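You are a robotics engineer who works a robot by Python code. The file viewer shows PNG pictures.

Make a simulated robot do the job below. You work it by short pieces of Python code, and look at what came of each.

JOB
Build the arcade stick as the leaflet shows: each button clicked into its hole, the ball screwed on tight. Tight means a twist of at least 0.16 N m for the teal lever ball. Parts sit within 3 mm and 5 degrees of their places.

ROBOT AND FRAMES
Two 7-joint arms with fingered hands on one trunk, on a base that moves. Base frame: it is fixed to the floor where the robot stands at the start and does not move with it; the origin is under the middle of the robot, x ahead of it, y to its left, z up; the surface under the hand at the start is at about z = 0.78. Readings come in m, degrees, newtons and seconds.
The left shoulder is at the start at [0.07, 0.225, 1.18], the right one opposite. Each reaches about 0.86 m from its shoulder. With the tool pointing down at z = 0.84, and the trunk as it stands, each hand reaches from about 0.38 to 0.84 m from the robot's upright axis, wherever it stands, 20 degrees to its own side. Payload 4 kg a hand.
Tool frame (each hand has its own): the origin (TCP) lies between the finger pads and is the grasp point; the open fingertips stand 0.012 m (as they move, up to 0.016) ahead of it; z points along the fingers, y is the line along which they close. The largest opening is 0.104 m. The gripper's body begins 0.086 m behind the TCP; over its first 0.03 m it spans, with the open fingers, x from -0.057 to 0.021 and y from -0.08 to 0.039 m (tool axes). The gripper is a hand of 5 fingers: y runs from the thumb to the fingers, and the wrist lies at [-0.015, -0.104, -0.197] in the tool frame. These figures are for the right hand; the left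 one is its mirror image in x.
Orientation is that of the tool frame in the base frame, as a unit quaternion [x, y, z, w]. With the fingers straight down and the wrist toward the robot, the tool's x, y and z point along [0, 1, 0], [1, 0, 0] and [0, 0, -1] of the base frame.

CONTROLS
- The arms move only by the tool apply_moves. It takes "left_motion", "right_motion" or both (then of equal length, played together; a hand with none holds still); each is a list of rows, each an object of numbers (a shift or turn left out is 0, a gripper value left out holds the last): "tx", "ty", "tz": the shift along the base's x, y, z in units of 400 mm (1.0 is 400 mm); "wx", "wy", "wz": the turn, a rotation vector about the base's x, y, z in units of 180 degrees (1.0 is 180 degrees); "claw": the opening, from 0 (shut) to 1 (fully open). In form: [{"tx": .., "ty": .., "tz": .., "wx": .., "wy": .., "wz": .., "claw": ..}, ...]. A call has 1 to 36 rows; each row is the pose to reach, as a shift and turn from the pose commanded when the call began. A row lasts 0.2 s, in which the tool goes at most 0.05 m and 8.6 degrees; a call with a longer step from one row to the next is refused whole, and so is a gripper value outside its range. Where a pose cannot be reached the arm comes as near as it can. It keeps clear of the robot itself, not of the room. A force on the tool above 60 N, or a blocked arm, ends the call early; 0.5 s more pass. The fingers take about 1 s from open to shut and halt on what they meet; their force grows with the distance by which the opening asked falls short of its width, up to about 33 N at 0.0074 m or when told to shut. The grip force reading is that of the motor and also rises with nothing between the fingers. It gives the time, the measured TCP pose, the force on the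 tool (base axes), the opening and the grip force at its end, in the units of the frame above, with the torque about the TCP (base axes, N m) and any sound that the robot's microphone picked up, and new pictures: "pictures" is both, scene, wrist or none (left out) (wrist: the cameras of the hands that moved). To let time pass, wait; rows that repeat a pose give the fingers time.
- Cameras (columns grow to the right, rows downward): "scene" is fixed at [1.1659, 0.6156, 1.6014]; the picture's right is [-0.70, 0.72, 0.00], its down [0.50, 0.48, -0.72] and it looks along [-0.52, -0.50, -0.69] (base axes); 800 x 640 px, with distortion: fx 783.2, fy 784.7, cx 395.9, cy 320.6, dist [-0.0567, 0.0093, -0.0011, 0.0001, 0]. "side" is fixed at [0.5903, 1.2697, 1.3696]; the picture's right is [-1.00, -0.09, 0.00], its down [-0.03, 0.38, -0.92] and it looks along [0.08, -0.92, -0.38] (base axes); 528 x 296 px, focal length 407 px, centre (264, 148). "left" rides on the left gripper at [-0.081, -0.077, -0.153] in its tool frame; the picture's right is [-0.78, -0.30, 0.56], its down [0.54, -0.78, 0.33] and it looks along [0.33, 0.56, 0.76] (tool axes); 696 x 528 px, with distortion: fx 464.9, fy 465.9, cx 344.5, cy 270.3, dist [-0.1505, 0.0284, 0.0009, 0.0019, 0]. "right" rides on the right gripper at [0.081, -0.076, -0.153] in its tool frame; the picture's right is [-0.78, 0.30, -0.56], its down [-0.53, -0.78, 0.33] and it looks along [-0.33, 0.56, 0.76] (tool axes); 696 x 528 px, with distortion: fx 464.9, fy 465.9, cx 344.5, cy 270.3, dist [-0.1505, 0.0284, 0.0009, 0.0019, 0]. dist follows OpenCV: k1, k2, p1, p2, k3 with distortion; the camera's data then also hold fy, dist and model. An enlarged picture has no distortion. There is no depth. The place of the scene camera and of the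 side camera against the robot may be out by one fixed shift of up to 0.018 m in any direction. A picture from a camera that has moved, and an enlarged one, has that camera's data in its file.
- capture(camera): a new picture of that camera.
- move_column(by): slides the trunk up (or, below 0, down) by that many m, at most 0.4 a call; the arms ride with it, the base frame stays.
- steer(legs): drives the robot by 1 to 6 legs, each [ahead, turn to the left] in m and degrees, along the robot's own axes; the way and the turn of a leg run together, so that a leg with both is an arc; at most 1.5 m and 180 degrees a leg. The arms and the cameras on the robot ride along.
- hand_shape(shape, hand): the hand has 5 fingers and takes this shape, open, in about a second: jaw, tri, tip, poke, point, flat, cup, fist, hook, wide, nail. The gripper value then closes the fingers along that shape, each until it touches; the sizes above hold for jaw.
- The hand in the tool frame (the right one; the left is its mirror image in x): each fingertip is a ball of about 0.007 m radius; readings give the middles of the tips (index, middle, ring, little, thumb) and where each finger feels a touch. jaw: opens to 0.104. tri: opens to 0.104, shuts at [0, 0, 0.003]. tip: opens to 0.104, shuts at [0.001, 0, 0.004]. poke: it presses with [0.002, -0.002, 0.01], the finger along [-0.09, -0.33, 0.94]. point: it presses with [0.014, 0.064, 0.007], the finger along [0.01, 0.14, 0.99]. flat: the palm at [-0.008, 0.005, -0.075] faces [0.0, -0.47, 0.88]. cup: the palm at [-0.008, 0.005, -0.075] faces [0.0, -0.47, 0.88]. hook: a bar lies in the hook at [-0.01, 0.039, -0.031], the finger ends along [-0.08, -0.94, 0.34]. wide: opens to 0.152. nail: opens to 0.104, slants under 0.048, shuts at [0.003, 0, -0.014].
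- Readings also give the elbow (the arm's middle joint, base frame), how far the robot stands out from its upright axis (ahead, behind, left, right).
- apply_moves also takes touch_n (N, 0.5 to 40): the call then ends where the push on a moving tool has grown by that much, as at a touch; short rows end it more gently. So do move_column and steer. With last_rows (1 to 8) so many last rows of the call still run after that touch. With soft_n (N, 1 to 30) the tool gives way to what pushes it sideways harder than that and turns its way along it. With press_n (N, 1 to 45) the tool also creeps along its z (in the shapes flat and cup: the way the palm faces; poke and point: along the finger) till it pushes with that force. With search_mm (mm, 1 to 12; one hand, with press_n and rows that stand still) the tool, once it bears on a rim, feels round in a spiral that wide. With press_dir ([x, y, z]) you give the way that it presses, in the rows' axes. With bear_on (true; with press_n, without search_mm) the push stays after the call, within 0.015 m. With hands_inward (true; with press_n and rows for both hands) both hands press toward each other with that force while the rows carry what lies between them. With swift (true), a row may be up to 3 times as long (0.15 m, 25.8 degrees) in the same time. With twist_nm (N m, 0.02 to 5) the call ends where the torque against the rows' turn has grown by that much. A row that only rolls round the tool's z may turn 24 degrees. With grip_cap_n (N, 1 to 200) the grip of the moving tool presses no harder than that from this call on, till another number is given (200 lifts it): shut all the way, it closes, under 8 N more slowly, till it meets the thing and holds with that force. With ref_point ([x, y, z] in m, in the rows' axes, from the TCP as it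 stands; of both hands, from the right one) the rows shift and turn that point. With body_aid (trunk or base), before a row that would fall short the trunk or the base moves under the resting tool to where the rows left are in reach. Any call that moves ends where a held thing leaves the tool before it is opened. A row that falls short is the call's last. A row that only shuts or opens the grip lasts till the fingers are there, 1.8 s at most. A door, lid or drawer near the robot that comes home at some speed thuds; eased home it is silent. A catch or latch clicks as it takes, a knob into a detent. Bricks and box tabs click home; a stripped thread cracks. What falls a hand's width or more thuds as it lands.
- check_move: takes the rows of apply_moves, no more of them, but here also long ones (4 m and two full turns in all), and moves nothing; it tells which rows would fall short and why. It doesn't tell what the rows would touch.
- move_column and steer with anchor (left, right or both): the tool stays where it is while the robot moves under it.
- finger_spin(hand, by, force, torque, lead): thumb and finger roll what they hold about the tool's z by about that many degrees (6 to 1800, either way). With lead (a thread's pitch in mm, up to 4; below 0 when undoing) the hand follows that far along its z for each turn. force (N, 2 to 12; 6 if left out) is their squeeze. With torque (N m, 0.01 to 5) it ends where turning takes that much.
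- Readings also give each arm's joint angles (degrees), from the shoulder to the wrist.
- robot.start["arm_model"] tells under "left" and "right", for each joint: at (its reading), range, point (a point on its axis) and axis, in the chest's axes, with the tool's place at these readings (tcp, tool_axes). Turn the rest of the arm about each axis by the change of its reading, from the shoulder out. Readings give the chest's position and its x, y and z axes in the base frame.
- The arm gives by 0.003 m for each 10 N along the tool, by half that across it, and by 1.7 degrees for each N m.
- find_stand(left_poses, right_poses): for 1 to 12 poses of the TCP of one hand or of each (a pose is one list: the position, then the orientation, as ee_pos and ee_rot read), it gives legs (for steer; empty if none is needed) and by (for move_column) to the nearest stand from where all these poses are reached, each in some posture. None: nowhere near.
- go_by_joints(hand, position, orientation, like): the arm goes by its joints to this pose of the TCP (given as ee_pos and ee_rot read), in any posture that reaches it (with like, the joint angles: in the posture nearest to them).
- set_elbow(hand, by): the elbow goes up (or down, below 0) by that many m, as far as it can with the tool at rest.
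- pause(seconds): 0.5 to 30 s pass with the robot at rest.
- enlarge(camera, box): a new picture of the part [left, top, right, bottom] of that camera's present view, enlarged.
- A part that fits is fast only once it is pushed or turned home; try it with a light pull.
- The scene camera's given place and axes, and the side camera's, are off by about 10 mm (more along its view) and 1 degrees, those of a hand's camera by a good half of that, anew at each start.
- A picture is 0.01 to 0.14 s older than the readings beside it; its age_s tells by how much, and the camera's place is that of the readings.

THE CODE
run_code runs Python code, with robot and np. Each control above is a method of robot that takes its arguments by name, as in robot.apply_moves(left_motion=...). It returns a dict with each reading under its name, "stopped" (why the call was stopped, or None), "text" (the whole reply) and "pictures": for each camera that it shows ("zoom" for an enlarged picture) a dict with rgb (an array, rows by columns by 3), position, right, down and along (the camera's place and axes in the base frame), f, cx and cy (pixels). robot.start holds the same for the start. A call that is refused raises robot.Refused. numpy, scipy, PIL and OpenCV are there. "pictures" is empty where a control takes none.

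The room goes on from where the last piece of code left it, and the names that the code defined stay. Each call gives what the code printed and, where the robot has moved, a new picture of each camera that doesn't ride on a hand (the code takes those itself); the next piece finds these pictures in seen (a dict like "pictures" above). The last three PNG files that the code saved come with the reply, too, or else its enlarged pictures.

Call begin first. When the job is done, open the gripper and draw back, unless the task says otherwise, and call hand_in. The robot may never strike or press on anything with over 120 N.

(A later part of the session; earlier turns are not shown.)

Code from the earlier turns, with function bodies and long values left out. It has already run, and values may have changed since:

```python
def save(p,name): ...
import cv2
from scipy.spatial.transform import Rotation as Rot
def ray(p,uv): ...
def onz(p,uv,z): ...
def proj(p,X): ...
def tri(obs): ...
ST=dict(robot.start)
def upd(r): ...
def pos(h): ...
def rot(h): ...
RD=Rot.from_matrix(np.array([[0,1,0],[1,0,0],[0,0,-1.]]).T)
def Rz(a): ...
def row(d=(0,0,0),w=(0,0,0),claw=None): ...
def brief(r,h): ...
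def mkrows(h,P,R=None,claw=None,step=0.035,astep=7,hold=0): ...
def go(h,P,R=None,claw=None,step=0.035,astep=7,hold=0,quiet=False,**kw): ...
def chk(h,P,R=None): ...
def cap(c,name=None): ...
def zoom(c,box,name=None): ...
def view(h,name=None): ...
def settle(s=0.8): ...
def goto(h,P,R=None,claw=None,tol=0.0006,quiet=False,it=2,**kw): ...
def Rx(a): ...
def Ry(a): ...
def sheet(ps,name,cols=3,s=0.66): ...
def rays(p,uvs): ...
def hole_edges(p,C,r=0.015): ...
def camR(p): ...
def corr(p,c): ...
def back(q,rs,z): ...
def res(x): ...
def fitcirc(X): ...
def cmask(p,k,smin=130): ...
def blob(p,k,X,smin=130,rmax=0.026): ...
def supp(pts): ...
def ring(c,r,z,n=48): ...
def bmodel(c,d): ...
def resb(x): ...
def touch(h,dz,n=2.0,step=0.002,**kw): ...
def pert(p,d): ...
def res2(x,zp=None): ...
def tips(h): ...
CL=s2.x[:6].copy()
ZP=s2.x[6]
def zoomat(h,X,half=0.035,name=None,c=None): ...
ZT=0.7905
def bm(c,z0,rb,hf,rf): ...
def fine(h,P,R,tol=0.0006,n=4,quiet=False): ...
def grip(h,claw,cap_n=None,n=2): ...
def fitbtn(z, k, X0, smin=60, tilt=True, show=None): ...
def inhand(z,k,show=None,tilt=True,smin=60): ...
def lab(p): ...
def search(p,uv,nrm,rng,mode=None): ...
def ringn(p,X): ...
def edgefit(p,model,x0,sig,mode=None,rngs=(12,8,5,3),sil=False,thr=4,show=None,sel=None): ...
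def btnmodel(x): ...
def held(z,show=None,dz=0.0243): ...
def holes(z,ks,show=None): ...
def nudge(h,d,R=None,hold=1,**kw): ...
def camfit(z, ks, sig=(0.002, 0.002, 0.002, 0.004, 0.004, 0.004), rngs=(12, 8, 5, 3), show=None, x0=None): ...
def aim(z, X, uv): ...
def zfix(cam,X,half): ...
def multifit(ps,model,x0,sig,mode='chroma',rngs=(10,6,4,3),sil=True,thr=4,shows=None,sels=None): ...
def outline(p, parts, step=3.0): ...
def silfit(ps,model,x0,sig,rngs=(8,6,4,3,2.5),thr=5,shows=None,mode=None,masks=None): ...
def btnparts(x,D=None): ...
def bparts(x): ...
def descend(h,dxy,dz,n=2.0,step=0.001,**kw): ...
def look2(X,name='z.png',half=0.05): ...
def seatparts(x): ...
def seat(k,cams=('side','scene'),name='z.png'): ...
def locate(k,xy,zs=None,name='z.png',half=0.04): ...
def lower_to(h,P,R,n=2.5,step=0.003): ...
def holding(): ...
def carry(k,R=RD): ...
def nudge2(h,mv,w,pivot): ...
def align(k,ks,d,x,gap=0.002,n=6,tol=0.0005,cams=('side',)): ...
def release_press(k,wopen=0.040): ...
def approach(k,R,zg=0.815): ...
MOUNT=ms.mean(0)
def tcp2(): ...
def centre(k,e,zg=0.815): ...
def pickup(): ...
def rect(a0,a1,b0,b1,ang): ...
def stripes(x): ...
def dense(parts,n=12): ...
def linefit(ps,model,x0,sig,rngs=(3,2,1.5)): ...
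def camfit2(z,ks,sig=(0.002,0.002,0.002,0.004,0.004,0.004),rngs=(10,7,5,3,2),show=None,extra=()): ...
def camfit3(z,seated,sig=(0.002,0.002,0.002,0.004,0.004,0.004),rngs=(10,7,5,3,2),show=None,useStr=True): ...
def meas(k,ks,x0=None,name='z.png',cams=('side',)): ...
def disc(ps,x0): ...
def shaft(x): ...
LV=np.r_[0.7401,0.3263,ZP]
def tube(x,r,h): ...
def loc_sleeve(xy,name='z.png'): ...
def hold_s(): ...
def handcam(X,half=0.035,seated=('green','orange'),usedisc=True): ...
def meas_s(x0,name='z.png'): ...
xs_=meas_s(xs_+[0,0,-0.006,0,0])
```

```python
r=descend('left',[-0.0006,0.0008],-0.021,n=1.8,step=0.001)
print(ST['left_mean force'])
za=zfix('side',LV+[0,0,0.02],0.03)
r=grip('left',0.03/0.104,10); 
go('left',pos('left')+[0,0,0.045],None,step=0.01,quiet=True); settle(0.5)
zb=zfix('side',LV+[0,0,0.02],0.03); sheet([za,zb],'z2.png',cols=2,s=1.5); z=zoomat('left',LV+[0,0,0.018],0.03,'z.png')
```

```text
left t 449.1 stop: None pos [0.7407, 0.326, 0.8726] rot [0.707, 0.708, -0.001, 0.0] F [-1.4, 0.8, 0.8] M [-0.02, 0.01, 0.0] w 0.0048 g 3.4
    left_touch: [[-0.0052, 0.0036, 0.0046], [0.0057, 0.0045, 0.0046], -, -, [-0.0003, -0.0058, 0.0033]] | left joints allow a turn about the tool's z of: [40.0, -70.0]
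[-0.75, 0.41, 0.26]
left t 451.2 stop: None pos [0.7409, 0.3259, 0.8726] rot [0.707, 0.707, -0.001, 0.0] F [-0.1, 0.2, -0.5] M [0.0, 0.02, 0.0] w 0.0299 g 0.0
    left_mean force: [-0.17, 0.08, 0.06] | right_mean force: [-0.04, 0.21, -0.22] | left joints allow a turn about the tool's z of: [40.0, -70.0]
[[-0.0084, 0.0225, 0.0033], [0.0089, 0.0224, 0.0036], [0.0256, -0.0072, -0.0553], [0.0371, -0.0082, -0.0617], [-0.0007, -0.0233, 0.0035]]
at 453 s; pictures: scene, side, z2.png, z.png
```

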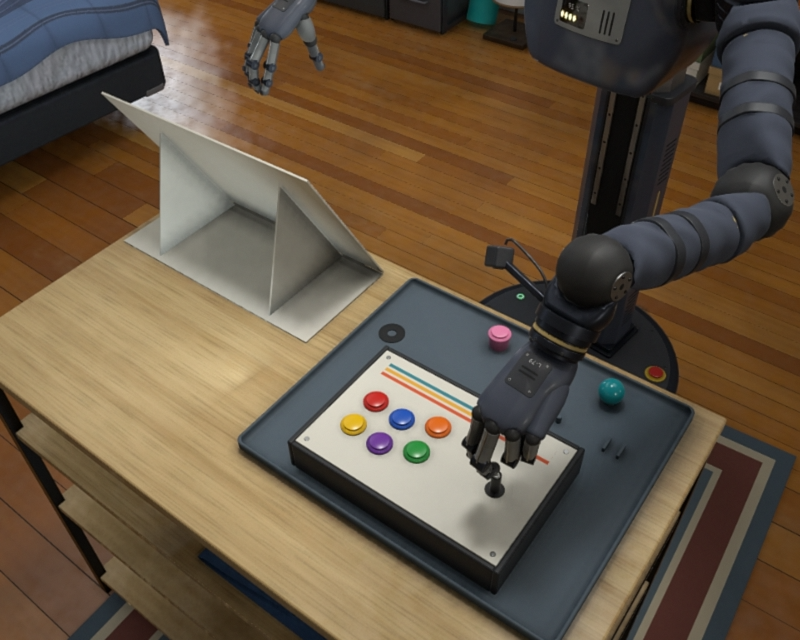

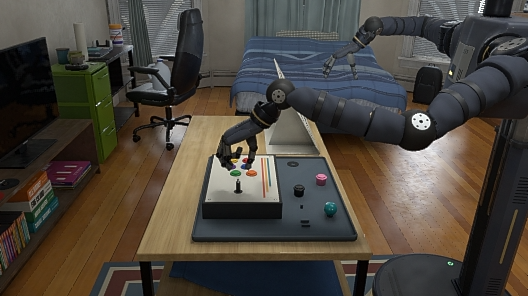

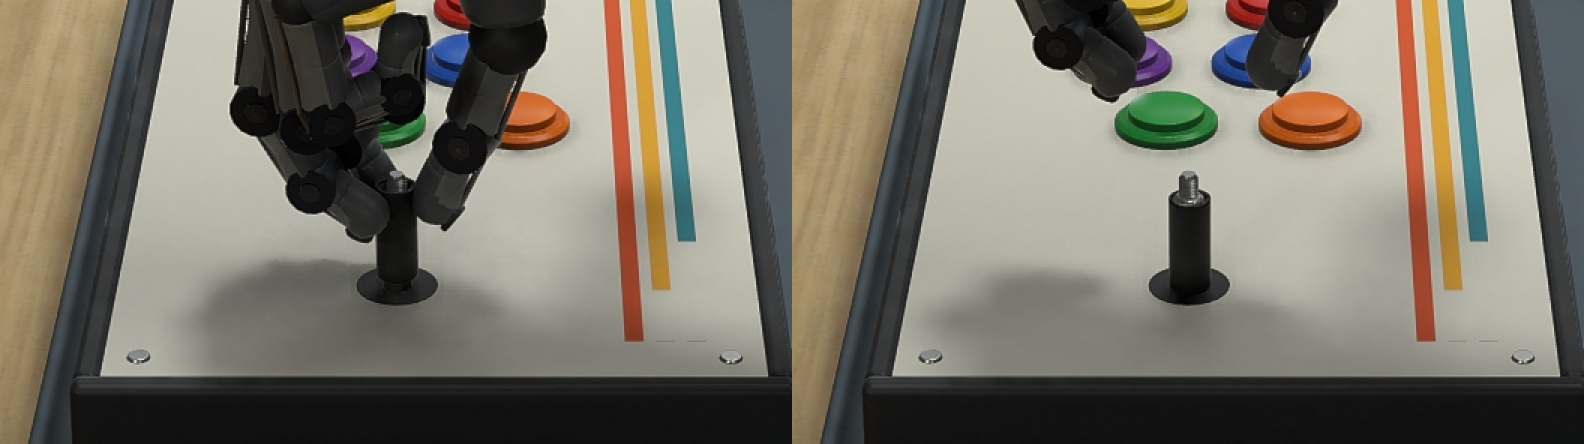

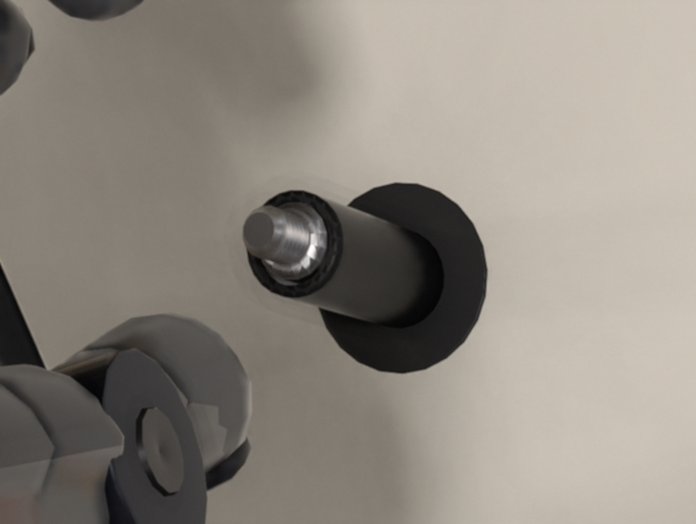

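```python
go('left',[0.72,0.30,0.94],RD,quiet=True)
upd(robot.hand_shape(shape='nail',hand='left'))
RW=Rz(-32)*RD
go('left',[0.62,0.12,0.93],RW,claw=0.048/0.104,quiet=True)
go('left',[0.602,0.029,0.91],RW,quiet=True,step=0.025)
goto('left',[0.602,0.028,0.85],RW,it=0,step=0.015); print(ST['left_fingertips'])
WS=np.array([0.6017,0.0274,ZT+0.001])
z=zoomat('left',WS,0.035); s_=zfix('side',WS,0.03); p=cap('left','l.png')
sh=[]
xw,info=silfit([z],lambda x:[np.r_[ring(x[:2],x[2],ZT,64),ring(x[:2],x[2],ZT+0.0015,64)]],[0.6017,0.0274,0.019],[0.003,0.003,0.003],shows=sh,rngs=(30,20,12,8,5,3),thr=2); print(xw,info)
xi,info=silfit([z],lambda x:[ring(x[:2],x[2],ZT+0.001,64)],[xw[0],xw[1],0.0065],[0.001,0.001,0.002],rngs=(12,8,5,3),thr=2); print(xi,info)
sheet([sh[0],cv2.resize(s_['rgb'],None,fx=1.7,fy=1.7)],'z.png',cols=2,s=1)
```

```text
left at [0.6017 0.03   0.8514] err mm [-0.3  2.   1.4] ang 0.38 w 0.0485 g 0.1 F [-0.01, 0.29, 0.29]
[[-0.0005, 0.0307, -0.0146], [0.0094, -0.0044, -0.0468], [0.0256, -0.0072, -0.0553], [0.0356, -0.008, -0.061], [-0.0015, -0.0315, -0.014]]
[0.601  0.0263 0.0197] [(289, 288)]
[0.6009 0.0261 0.0063] [(90, 70)]
at 460 s; pictures: scene, side, l.png, z.png
```

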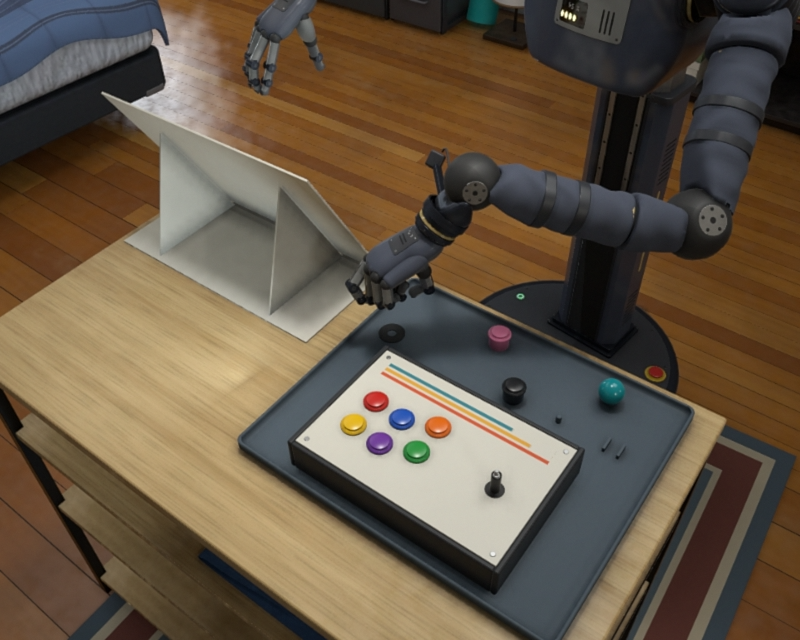

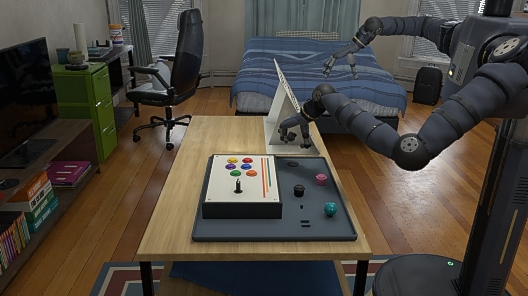

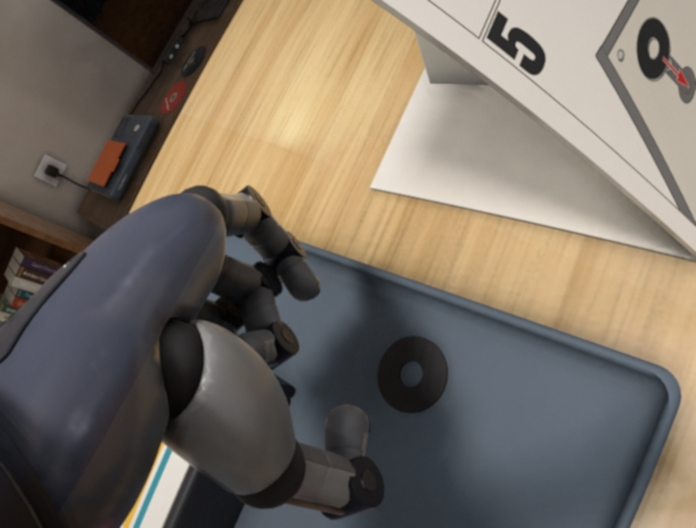

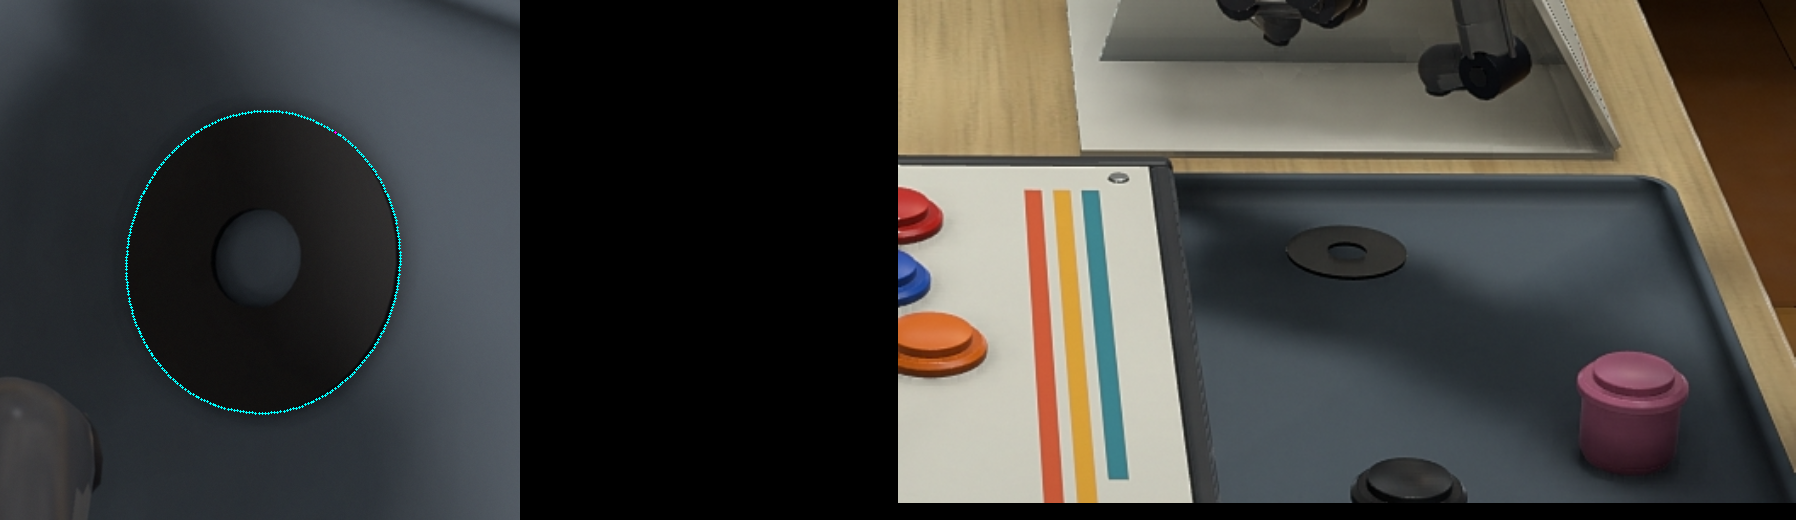

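```python
RWO=0.0198
def wparts(x): 
    R=Rot.from_rotvec([x[3],x[4],0]); return [R.apply(np.r_[ring([0,0],RWO,0,64),ring([0,0],RWO,0.0013,64)])+x[:3]]
def loc_w(xy,name='z.png'):
    z=zoomat('left',np.r_[xy,ZT],0.04); sh=[]
    x,info=silfit([z],lambda x:wparts(np.r_[x[:2],ZT,0,0]),xy,[0.004,0.004],shows=sh,rngs=(25,16,10,6,4,3),thr=2)
    pr=cap('left'); t=np.array(pr['position'])-rot('left').apply(MOUNT)
    e=rot('left').inv().apply(np.r_[x,t[2]]-t); print('washer',x,info,'in tool mm',e*1000,'tcp cam',t,'tcp',pos('left')); sheet(sh,name,cols=1,s=1); return x,e
tg=np.r_[0.6013,0.0268,0]+RW.apply([0.001,0.0004,0])
r=lower_to('left',[tg[0],tg[1],0.793],RW,n=2.0)
xy,e=loc_w(np.array([0.601,0.0265])); s_=zfix('side',WS+[0,0,0.01],0.03); save(s_,'z2.png'); cap('left','l.png');
```

```text
at [0.6009 0.0281 0.7923] err [-1.2691  0.6639 -0.7   ] F [-0.08, -0.07, 0.04]
washer [0.6004 0.0261] [(209, 182)] in tool mm [-3.0421 -0.2311  0.0192] tcp cam [0.6022 0.0285 0.7919] tcp [0.6009 0.0281 0.7923]
at 465 s; pictures: scene, side, z.png, z2.png, l.png
```

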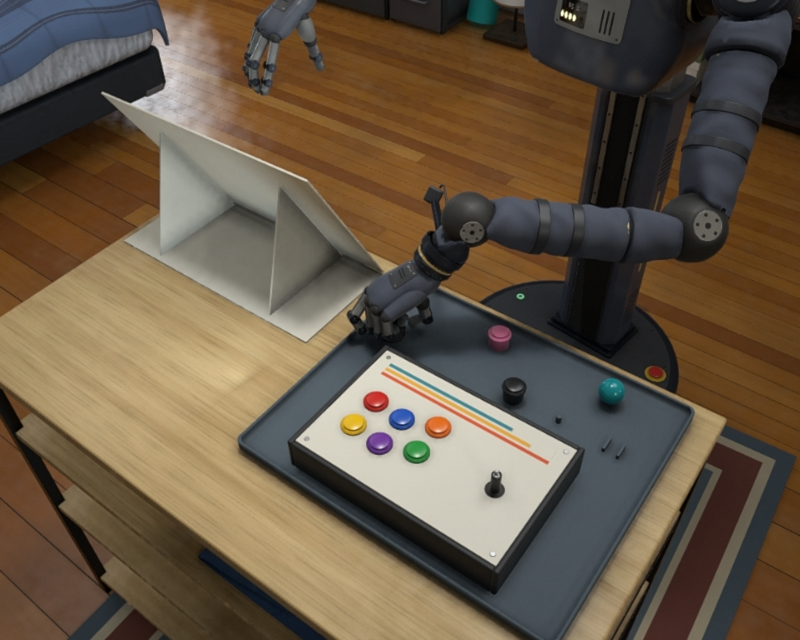

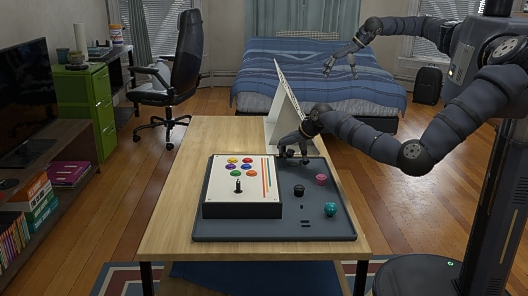

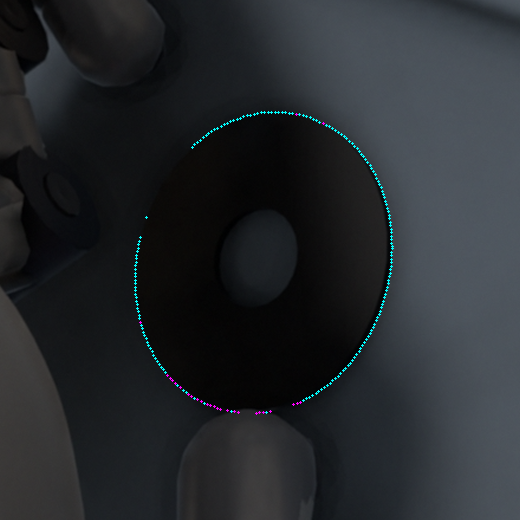

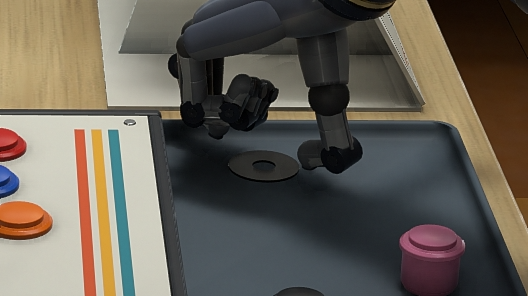

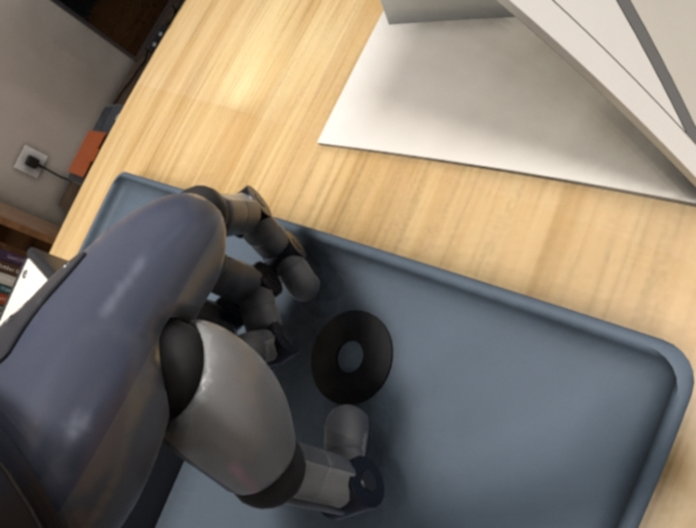

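```python
mv=rot('left').apply([e[0]+0.0014,e[1]+0.0002,0]); nudge('left',[mv[0],mv[1],-0.003])
r=upd(robot.apply_moves(left_motion=[row()]*8,press_n=3)); brief(r,'left'); print(r['left_fingertips'])
xy,e=loc_w(xy); s_=zfix('side',WS+[0,0,0.01],0.03); save(s_,'z2.png')
```

```text
left t 467.8 stop: None pos [0.6025, 0.0269, 0.7828] rot [0.875, 0.484, -0.003, 0.001] F [-0.3, 0.6, 3.8] M [0.06, 0.03, 0.01] w 0.049 g 0.0
    left_mean force: [-0.01, -0.01, 0.46] | left_touch: [-, -, -, -, [0.0031, -0.0268, -0.0066]] | right_mean force: [-0.2, -0.22, -0.05] | left joints allow a turn about the tool's z of: [80.0, -90.0]
[[-0.0005, 0.0307, -0.0146], [0.0094, -0.0044, -0.0468], [0.0256, -0.0072, -0.0553], [0.0356, -0.008, -0.061], [-0.0015, -0.0315, -0.014]]
washer [0.6005 0.0257] [(180, 159)] in tool mm [-1.678  -0.244   0.0107] tcp cam [0.6016 0.027  0.7829] tcp [0.6025 0.0269 0.7828]
at 468 s; pictures: scene, side, z.png, z2.png
```

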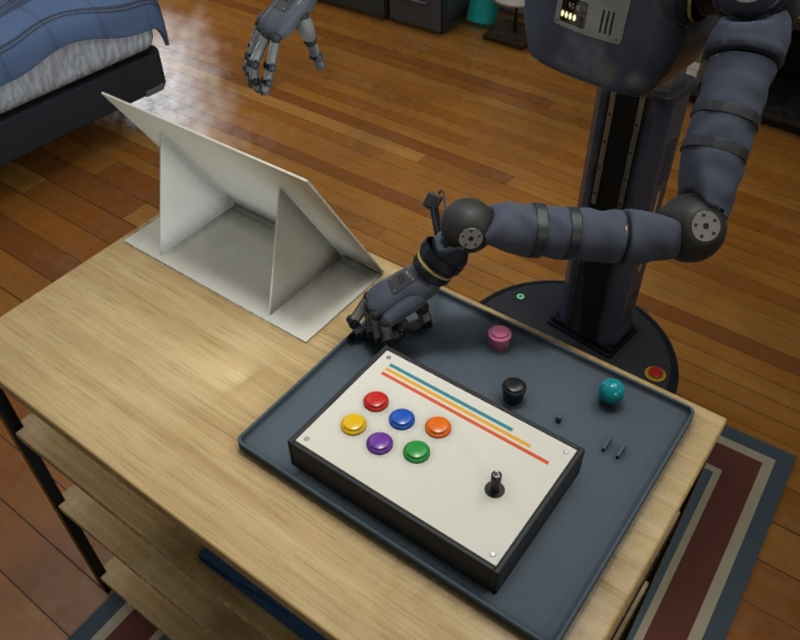

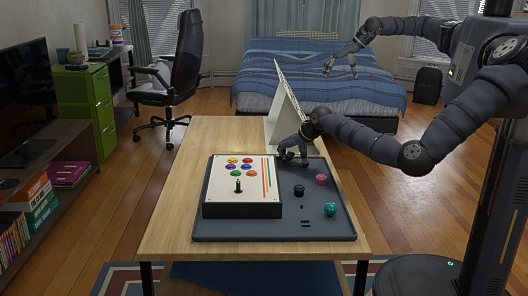

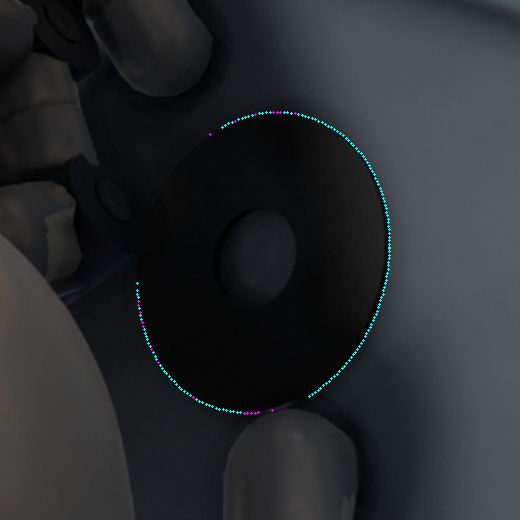

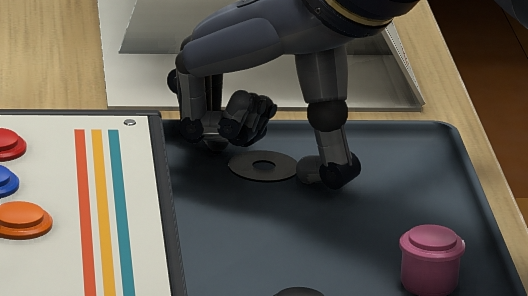

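```python
r=upd(robot.apply_moves(left_motion=[row()]*6,press_n=3)); brief(r,'left'); print(r['left_fingertips'])
```

```text
left t 469.5 stop: None pos [0.6025, 0.0272, 0.7828] rot [0.875, 0.484, -0.003, 0.002] F [-0.2, 1.3, 1.9] M [0.0, 0.03, -0.01] w 0.0477 g 0.1
    left_mean force: [-0.16, 0.92, 3.25] | left_touch: [[-0.0041, 0.0281, -0.0065], -, -, -, [0.0015, -0.0256, -0.0056]] | right_mean force: [-0.1, 0.06, -0.02] | left joints allow a turn about the tool's z of: [80.0, -90.0]
[[-0.0005, 0.0307, -0.0146], [0.0094, -0.0044, -0.0468], [0.0256, -0.0072, -0.0553], [0.0356, -0.008, -0.061], [-0.0015, -0.0315, -0.014]]
at 470 s; pictures: scene, side
```

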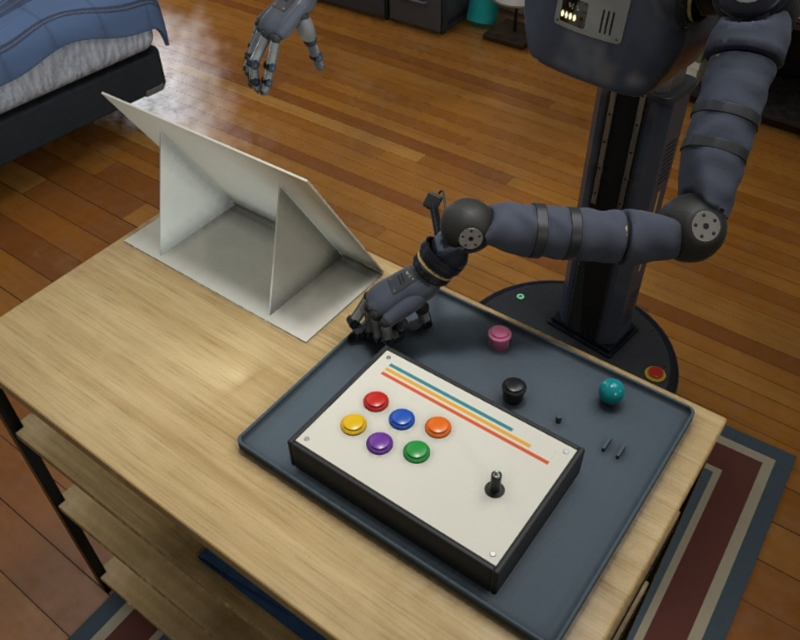

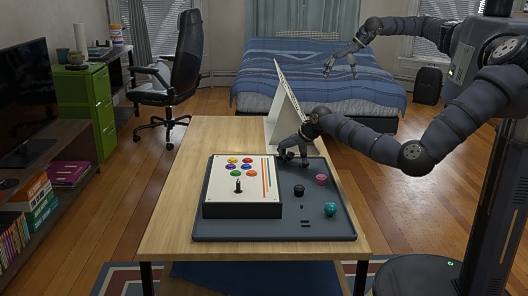

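```python
r=upd(robot.apply_moves(left_motion=[row(claw=0)]*5,press_n=3,grip_cap_n=5)); brief(r,'left'); print(r['left_fingertips'])
z=zoomat('left',np.r_[xy,ZT],0.045,'z.png'); s_=zfix('side',WS+[0,0,0.01],0.03); save(s_,'z2.png')
```

```text
left t 471.0 stop: None pos [0.6018, 0.0268, 0.7817] rot [0.874, 0.485, -0.003, 0.002] F [-0.1, 0.0, 3.2] M [-0.02, 0.03, 0.02] w 0.0321 g 5.2
    left_mean force: [0.56, -0.27, 1.95] | left_touch: [[-0.0004, 0.018, -0.0082], -, -, -, [0.0013, -0.0193, -0.0067]] | right_mean force: [-0.16, 0.11, -0.01] | left joints allow a turn about the tool's z of: [80.0, -90.0]
[[-0.0025, 0.0235, -0.0142], [0.009, -0.0046, -0.0505], [0.0245, -0.0066, -0.0605], [0.0362, -0.008, -0.0661], [-0.0011, -0.0243, -0.0145]]
at 471 s; pictures: scene, side, z.png, z2.png
```

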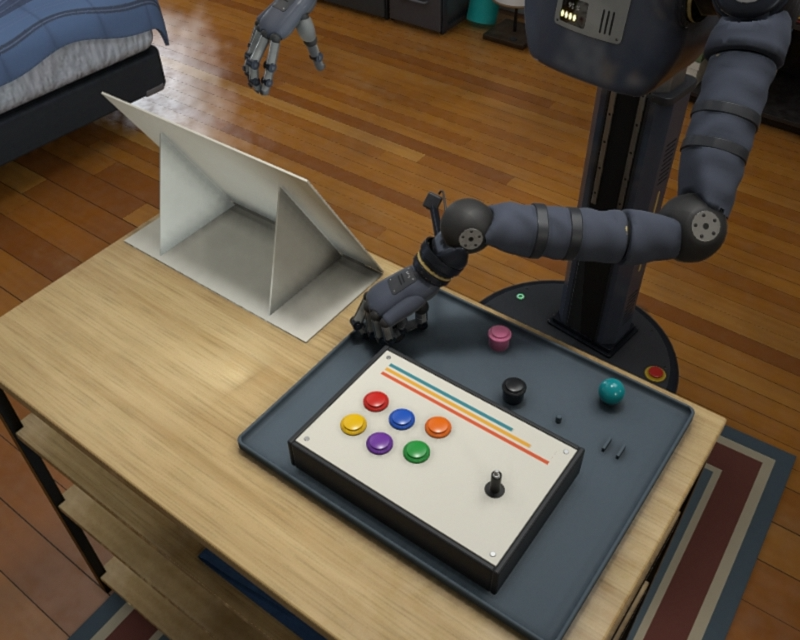

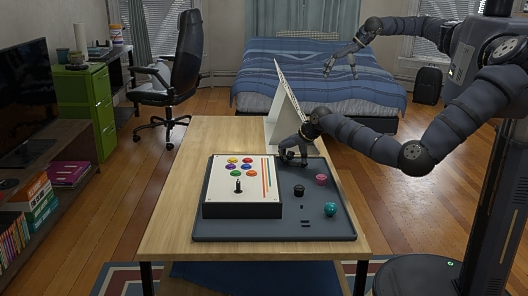

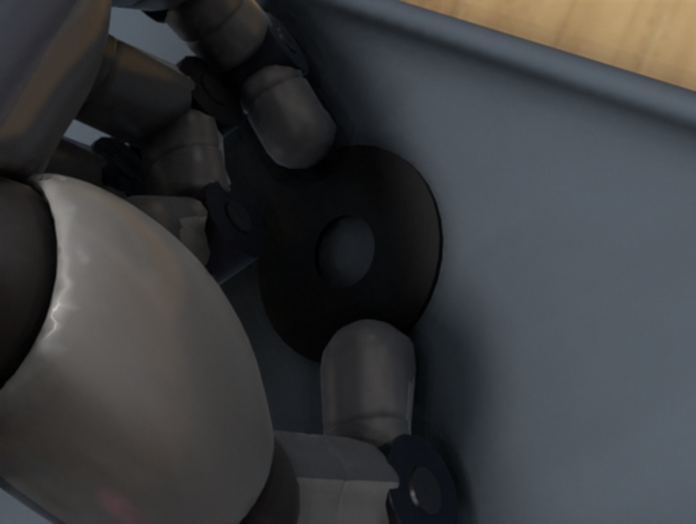

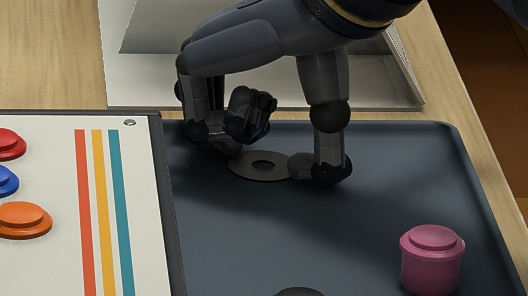

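```python
r=upd(robot.apply_moves(left_motion=[row((0,0,0.004)),row((0,0,0.010)),row((0,0,0.016))])); r=settle(0.8); brief(r,'left'); print(r['left_fingertips'])
z=zoomat('left',np.r_[xy,ZT+0.015],0.045,'z.png'); s_=zfix('side',WS+[0,0,0.015],0.03); save(s_,'z2.png')
```

```text
left t 472.9 stop: None pos [0.602, 0.0272, 0.7949] rot [0.874, 0.485, -0.003, 0.002] F [-0.6, -0.2, -0.1] M [-0.05, 0.02, -0.03] w 0.0309 g 4.9
    left_mean force: [-0.12, -0.25, -0.24] | left_touch: [[0.0019, 0.0183, -0.0074], -, -, -, [0.001, -0.0185, -0.0071]] | right_mean force: [-0.38, -0.16, 0.01]
[[-0.0018, 0.022, -0.0128], [0.0089, -0.0034, -0.057], [0.0248, -0.0053, -0.0634], [0.0368, -0.0056, -0.0686], [-0.0018, -0.0245, -0.0142]]
at 473 s; pictures: scene, side, z.png, z2.png
```

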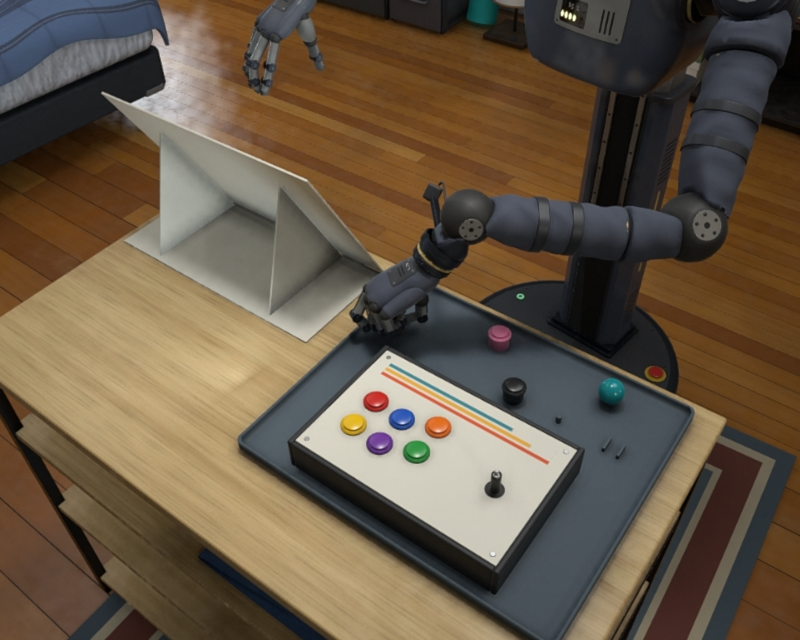

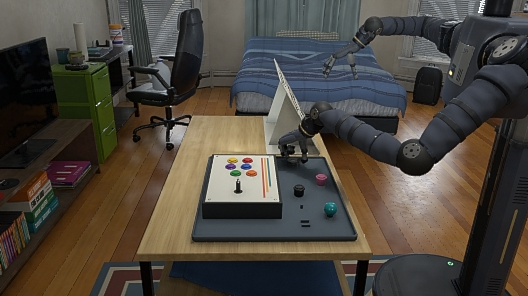

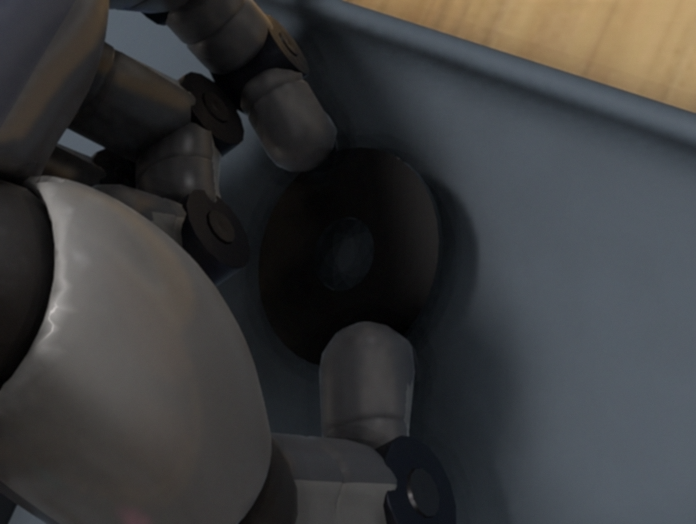

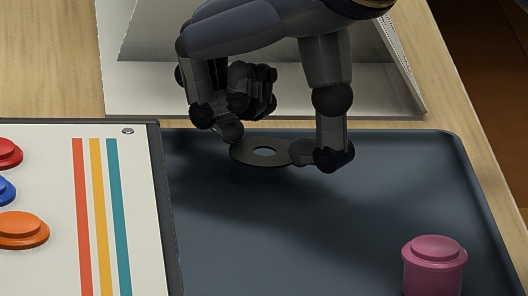

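```python
def hold_w(): assert 0.026<ST['left_width']<0.038 and ST['left_grip_force']>2.5,(ST['left_width'],ST['left_grip_force'])
go('left',[0.602,0.03,0.86],RW,step=0.008,quiet=True); hold_w()
go('left',[0.62,0.10,0.905],RW,step=0.015,quiet=True); hold_w()
go('left',[LV[0],LV[1]+0.0015,0.905],RD,step=0.015,astep=4,quiet=True); settle(0.5); hold_w()
go('left',[LV[0],LV[1]+0.0015,0.882],RD,step=0.006,quiet=True); r=settle(); brief(r,'left'); hold_w()
def handcam(X,half=0.04,seated=('green','orange')):
    zz=corr(zoom('left',[330,160,696,528]),CL); q,_=camfit3(zz,list(seated))
    z=zoomat('left',X,half)
    for a in('position','right','down','along'): z[a]=q[a]
    return z
def meas_w(x0,name='z.png'):
    X=x0[:3]; z=handcam(X-[0,0,0.005]); s_=zfix('side',X,0.03); sh=[]
    x,info=silfit([z,s_],wparts,x0,[0.003,0.003,0.003,0.1,0.1],shows=sh,rngs=(16,10,6,4,3,2.5),thr=3)
    print('washer rel lever',(x[:3]-LV)*1000,'tilt',np.degrees(x[3:]),info,'tcp',pos('left'),ST.get('left_mean force')); sheet(sh,name,cols=2,s=1); return x
xw=meas_w(np.r_[pos('left')+[0,-0.0015,0.007],0,0]); cap('left','l.png');
```

```text
left t 483.4 stop: None pos [0.7404, 0.3283, 0.8822] rot [0.706, 0.708, -0.003, 0.0] F [0.0, -0.2, -1.1] M [-0.01, -0.01, -0.01] w 0.0306 g 5.0
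    left_mean force: [-0.02, 0.12, 0.18] | left_touch: [[0.0025, 0.0175, -0.0081], -, -, -, [0.001, -0.0188, -0.0074]] | right_mean force: [0.03, 0.08, -0.03]
camfit3 [0.003  0.3693 0.4534] [-0.1645  0.0362  0.0327] (282, 258)
washer rel lever [-1.0689 -1.5432 46.7617] tilt [0.2151 0.3456] [(194, 177), (67, 56)] tcp [0.7404 0.3283 0.8822] [-0.02, 0.12, 0.18]
at 483 s; pictures: scene, side, z.png, l.png
```

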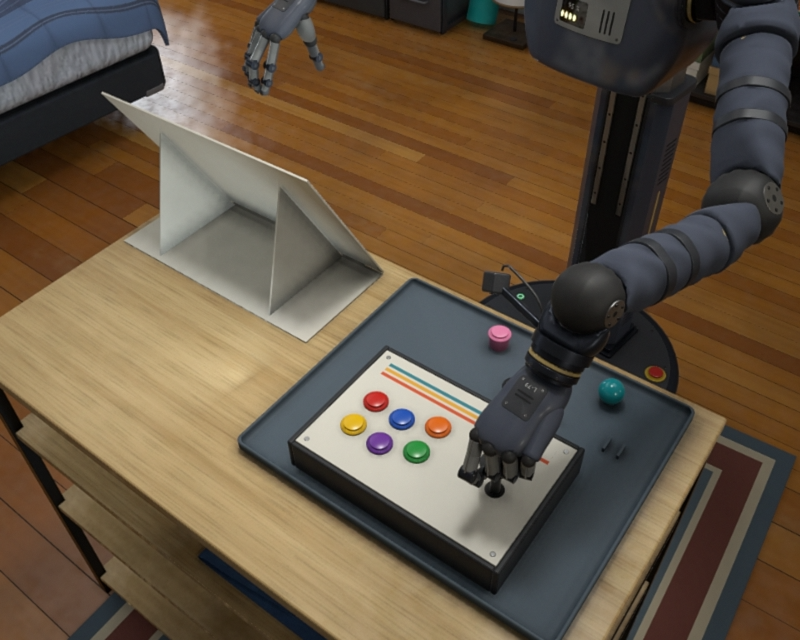

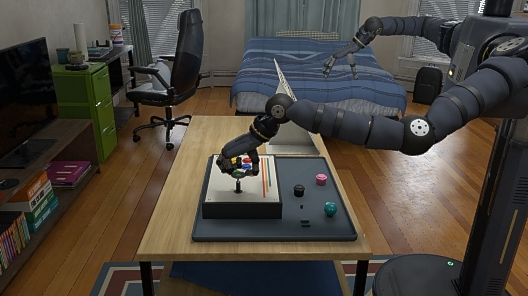

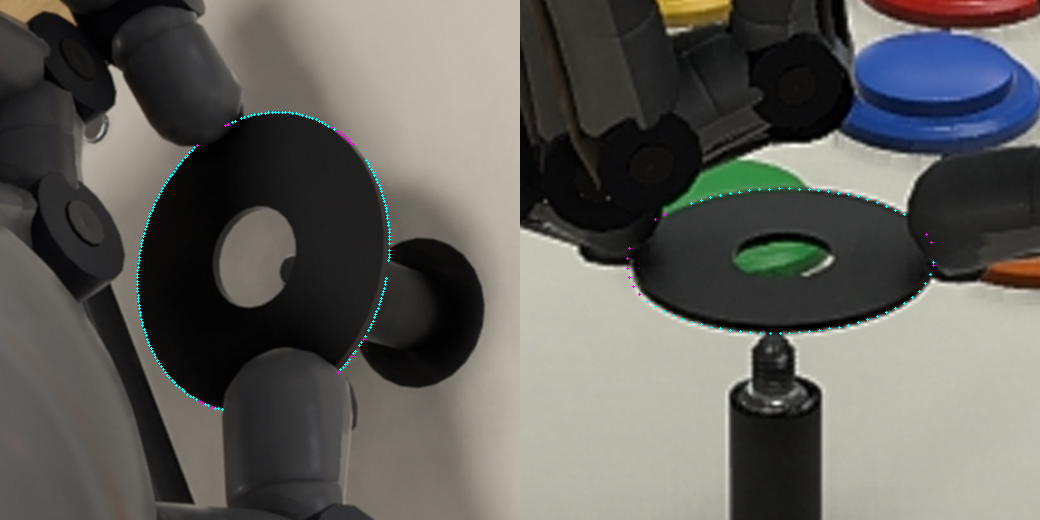

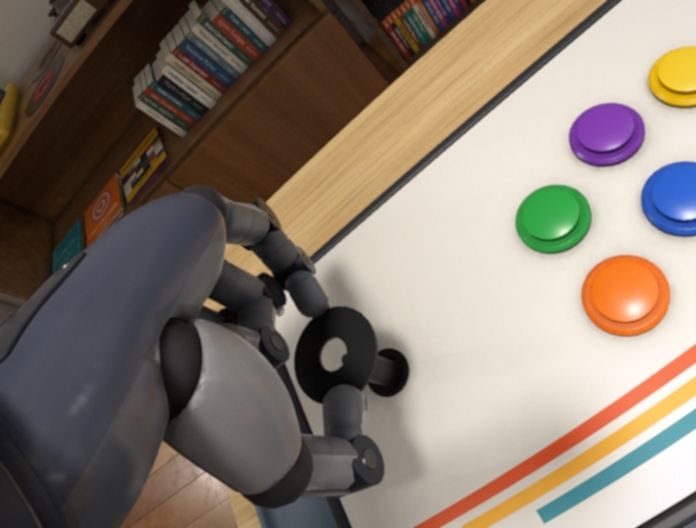

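```python
mv=np.r_[LV[:2]-xw[:2],-0.008]; nudge('left',mv); xw=meas_w(xw+np.r_[mv,0,0])
for i in range(5):
    dd=LV[:2]-xw[:2]; dz=(ZP+0.0315)-xw[2]
    if np.linalg.norm(dd)<0.0004 and abs(dz)<0.0012: break
    mv=np.r_[dd*0.9,dz]; nudge('left',mv); hold_w()
    xw=meas_w(xw+np.r_[mv,0,0])
```

```text
camfit3 [1.0605 2.0237 0.4502] [-0.1223  0.0844  0.1423] (275, 242)
washer rel lever [ 0.7375  1.2053 38.2071] tilt [-1.1091  1.4815] [(198, 187), (51, 30)] tcp [0.7407 0.3294 0.8732] [-0.09, -0.2, -0.03]
camfit3 [0.2824 1.3186 0.3561] [-0.0737  0.1361  0.1725] (278, 247)
washer rel lever [-0.4753  0.7013 32.4014] tilt [ 1.2931 -1.9107] [(198, 173), (59, 51)] tcp [0.741  0.3292 0.8674] [0.0, -0.04, 0.12]
camfit3 [0.2943 1.3653 0.4031] [-0.1012  0.1467  0.1769] (280, 252)
washer rel lever [-0.3387  0.2916 32.2568] tilt [ 0.5707 -0.4246] [(192, 174), (58, 48)] tcp [0.741  0.3291 0.8675] [0.14, 0.41, -0.14]
camfit3 [ 1.0049 -0.0372  0.4411] [0.0042 0.1864 0.1163] (275, 248)
washer rel lever [ 0.3737 -0.5317 31.0454] tilt [ 0.408  -0.2623] [(187, 162), (60, 52)] tcp [0.742  0.3272 0.8657] [-0.12, -0.28, 0.08]
camfit3 [-1.0813  0.938  -0.3083] [-0.0314  0.1625  0.0967] (277, 257)
washer rel lever [-0.2237 -1.211  31.819 ] tilt [ 0.3672 -0.2868] [(189, 171), (58, 45)] tcp [0.7412 0.327  0.8661] [-0.22, -0.32, 0.21]
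camfit3 [-0.3133  0.4563  0.5842] [-0.0549  0.174   0.2111] (278, 246)
washer rel lever [-0.7613  0.8557 30.7458] tilt [ 0.4802 -0.3256] [(188, 166), (59, 53)] tcp [0.7403 0.3295 0.8647] [0.02, -0.19, -0.13]
at 490 s; pictures: scene, side, z.png
```

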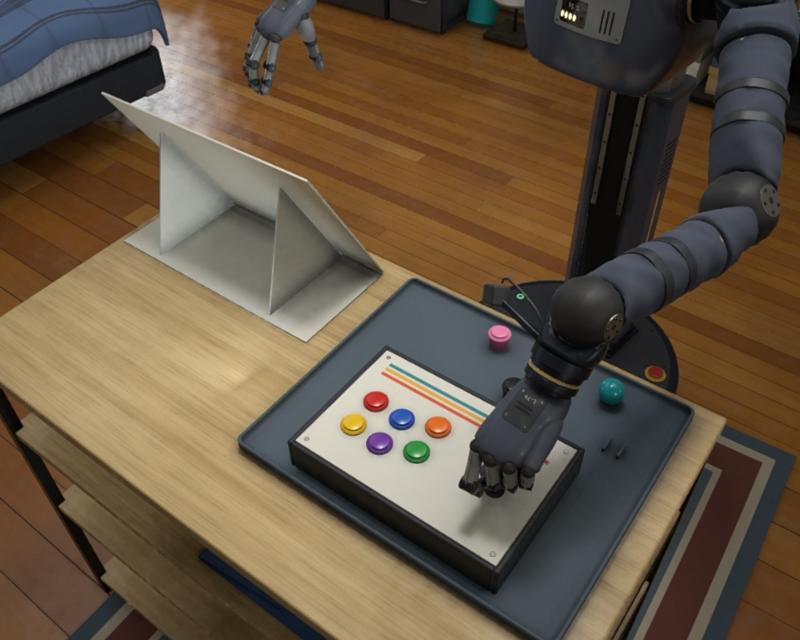

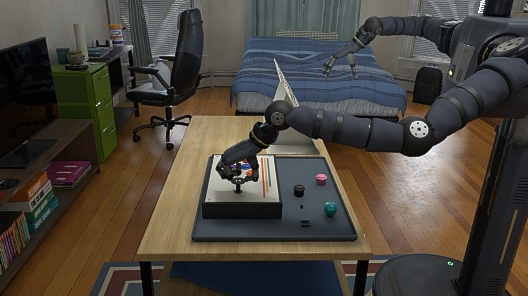

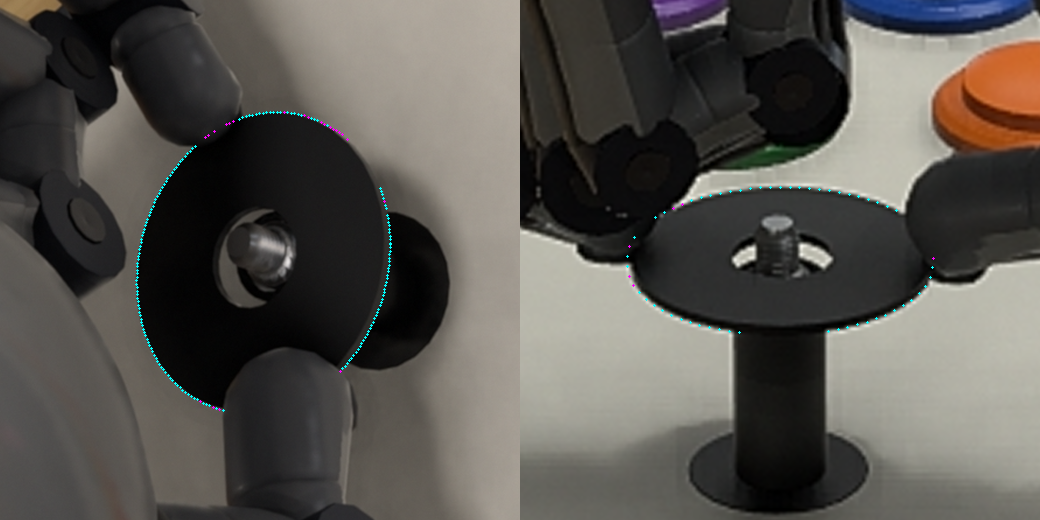

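```python
nudge('left',[0.0001,-0.0009,-0.0005]); xw=meas_w(xw+[0.0005,-0.0008,-0.0005,0,0])
r=descend('left',[0,0],-0.005,n=1.2,step=0.0005); hold_w()
xw=meas_w(xw+[0,0,-0.004,0,0])
```

```text
camfit3 [ 0.9443 -0.2493  0.4172] [-0.0704  0.1028  0.0844] (281, 245)
washer rel lever [-0.6115 -0.6123 30.4792] tilt [ 0.516  -0.2923] [(189, 169), (60, 53)] tcp [0.7407 0.3274 0.8646] [0.2, 0.06, 0.23]
left t 492.6 stop: stopped in row 5 (left hand): the force on the tool changed by as much as was asked; the commanded pose now lies on the row's line, as far along as the tool got pos [0.7403, 0.3274, 0.8658] rot [0.706, 0.708, -0.003, 0.0] F [-0.2, -0.1, 0.0] M [0.02, 0.01, 0.01] w 0.0309 g 5.1
    left_touch: [[0.0029, 0.0177, -0.007], -, -, -, [0.0023, -0.0189, -0.007]] | left joints allow a turn about the tool's z of: [40.0, -70.0] | stopped in row 5 (left hand): the force on the tool changed by as much as was asked; the commanded pose now lies on the row's line, as far along as the tool got
camfit3 [-0.2342  0.3808  0.7397] [-0.1322  0.0956  0.094 ] (277, 254)
washer rel lever [-1.0759 -0.3445 30.956 ] tilt [0.7909 0.5696] [(191, 174), (59, 46)] tcp [0.7408 0.3291 0.8653] [-0.03, -0.33, 0.36]
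at 493 s; pictures: scene, side, z.png
```

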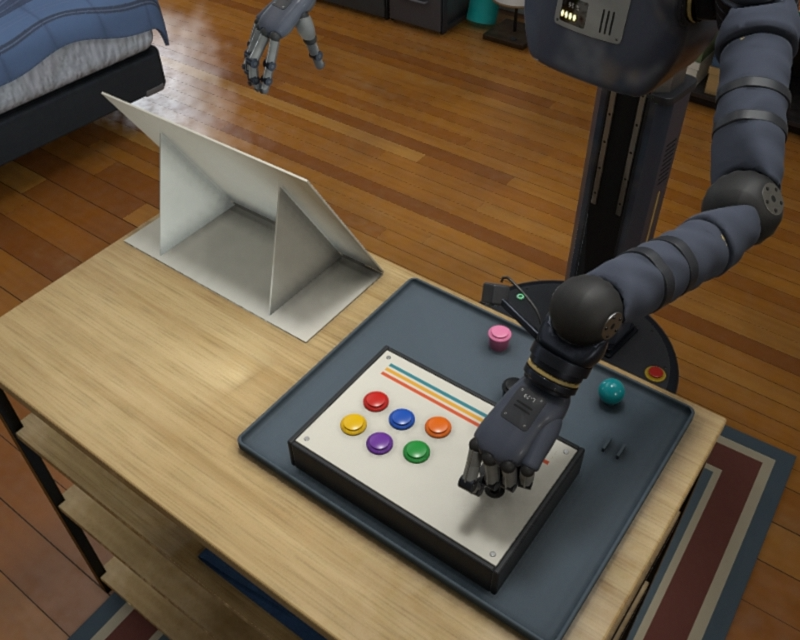

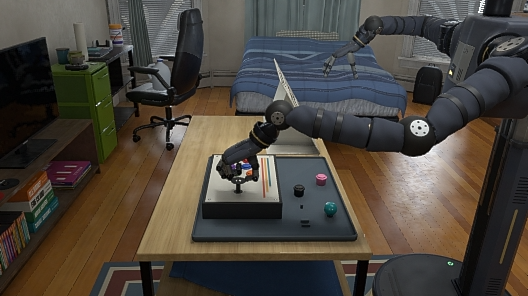

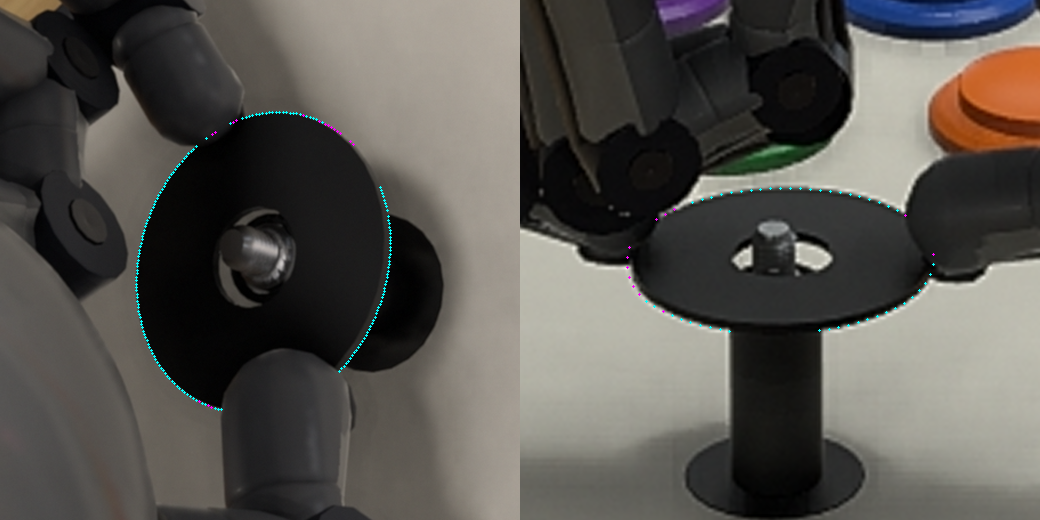

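```python
nudge('left',[0.0008,0.0002,0]); xw=meas_w(xw+[0.0008,0.0002,0,0,0])
dd=(LV[:2]+[-0.0002,0]-xw[:2])*0.5
r=descend('left',dd,-0.006,n=1.5,step=0.0006); hold_w()
xw=meas_w(xw+[0,0,-0.0005 if r['stopped'] else -0.006,0,0])
```

```text
camfit3 [1.434  1.9526 0.1169] [-0.0435  0.1242  0.1294] (274, 249)
washer rel lever [-0.2073  0.2677 30.8542] tilt [0.8357 0.4752] [(188, 172), (57, 49)] tcp [0.7406 0.3291 0.8647] [-0.06, -0.2, -0.51]
left t 496.6 stop: None pos [0.7405, 0.3271, 0.8597] rot [0.706, 0.708, -0.003, 0.0] F [0.8, 0.5, 1.0] M [0.01, 0.02, 0.01] w 0.0311 g 4.2
    left_touch: [[0.0028, 0.0179, -0.0073], -, -, -, [0.0014, -0.0182, -0.0066]] | left joints allow a turn about the tool's z of: [30.0, -70.0]
camfit3 [0.5032 1.2173 0.8813] [0.003  0.1648 0.0924] (275, 244)
washer rel lever [ 0.3871 -1.1654 24.9523] tilt [0.8745 0.8387] [(186, 167), (57, 50)] tcp [0.7407 0.3271 0.86  ] [-0.1, -0.05, 0.45]
at 497 s; pictures: scene, side, z.png
```

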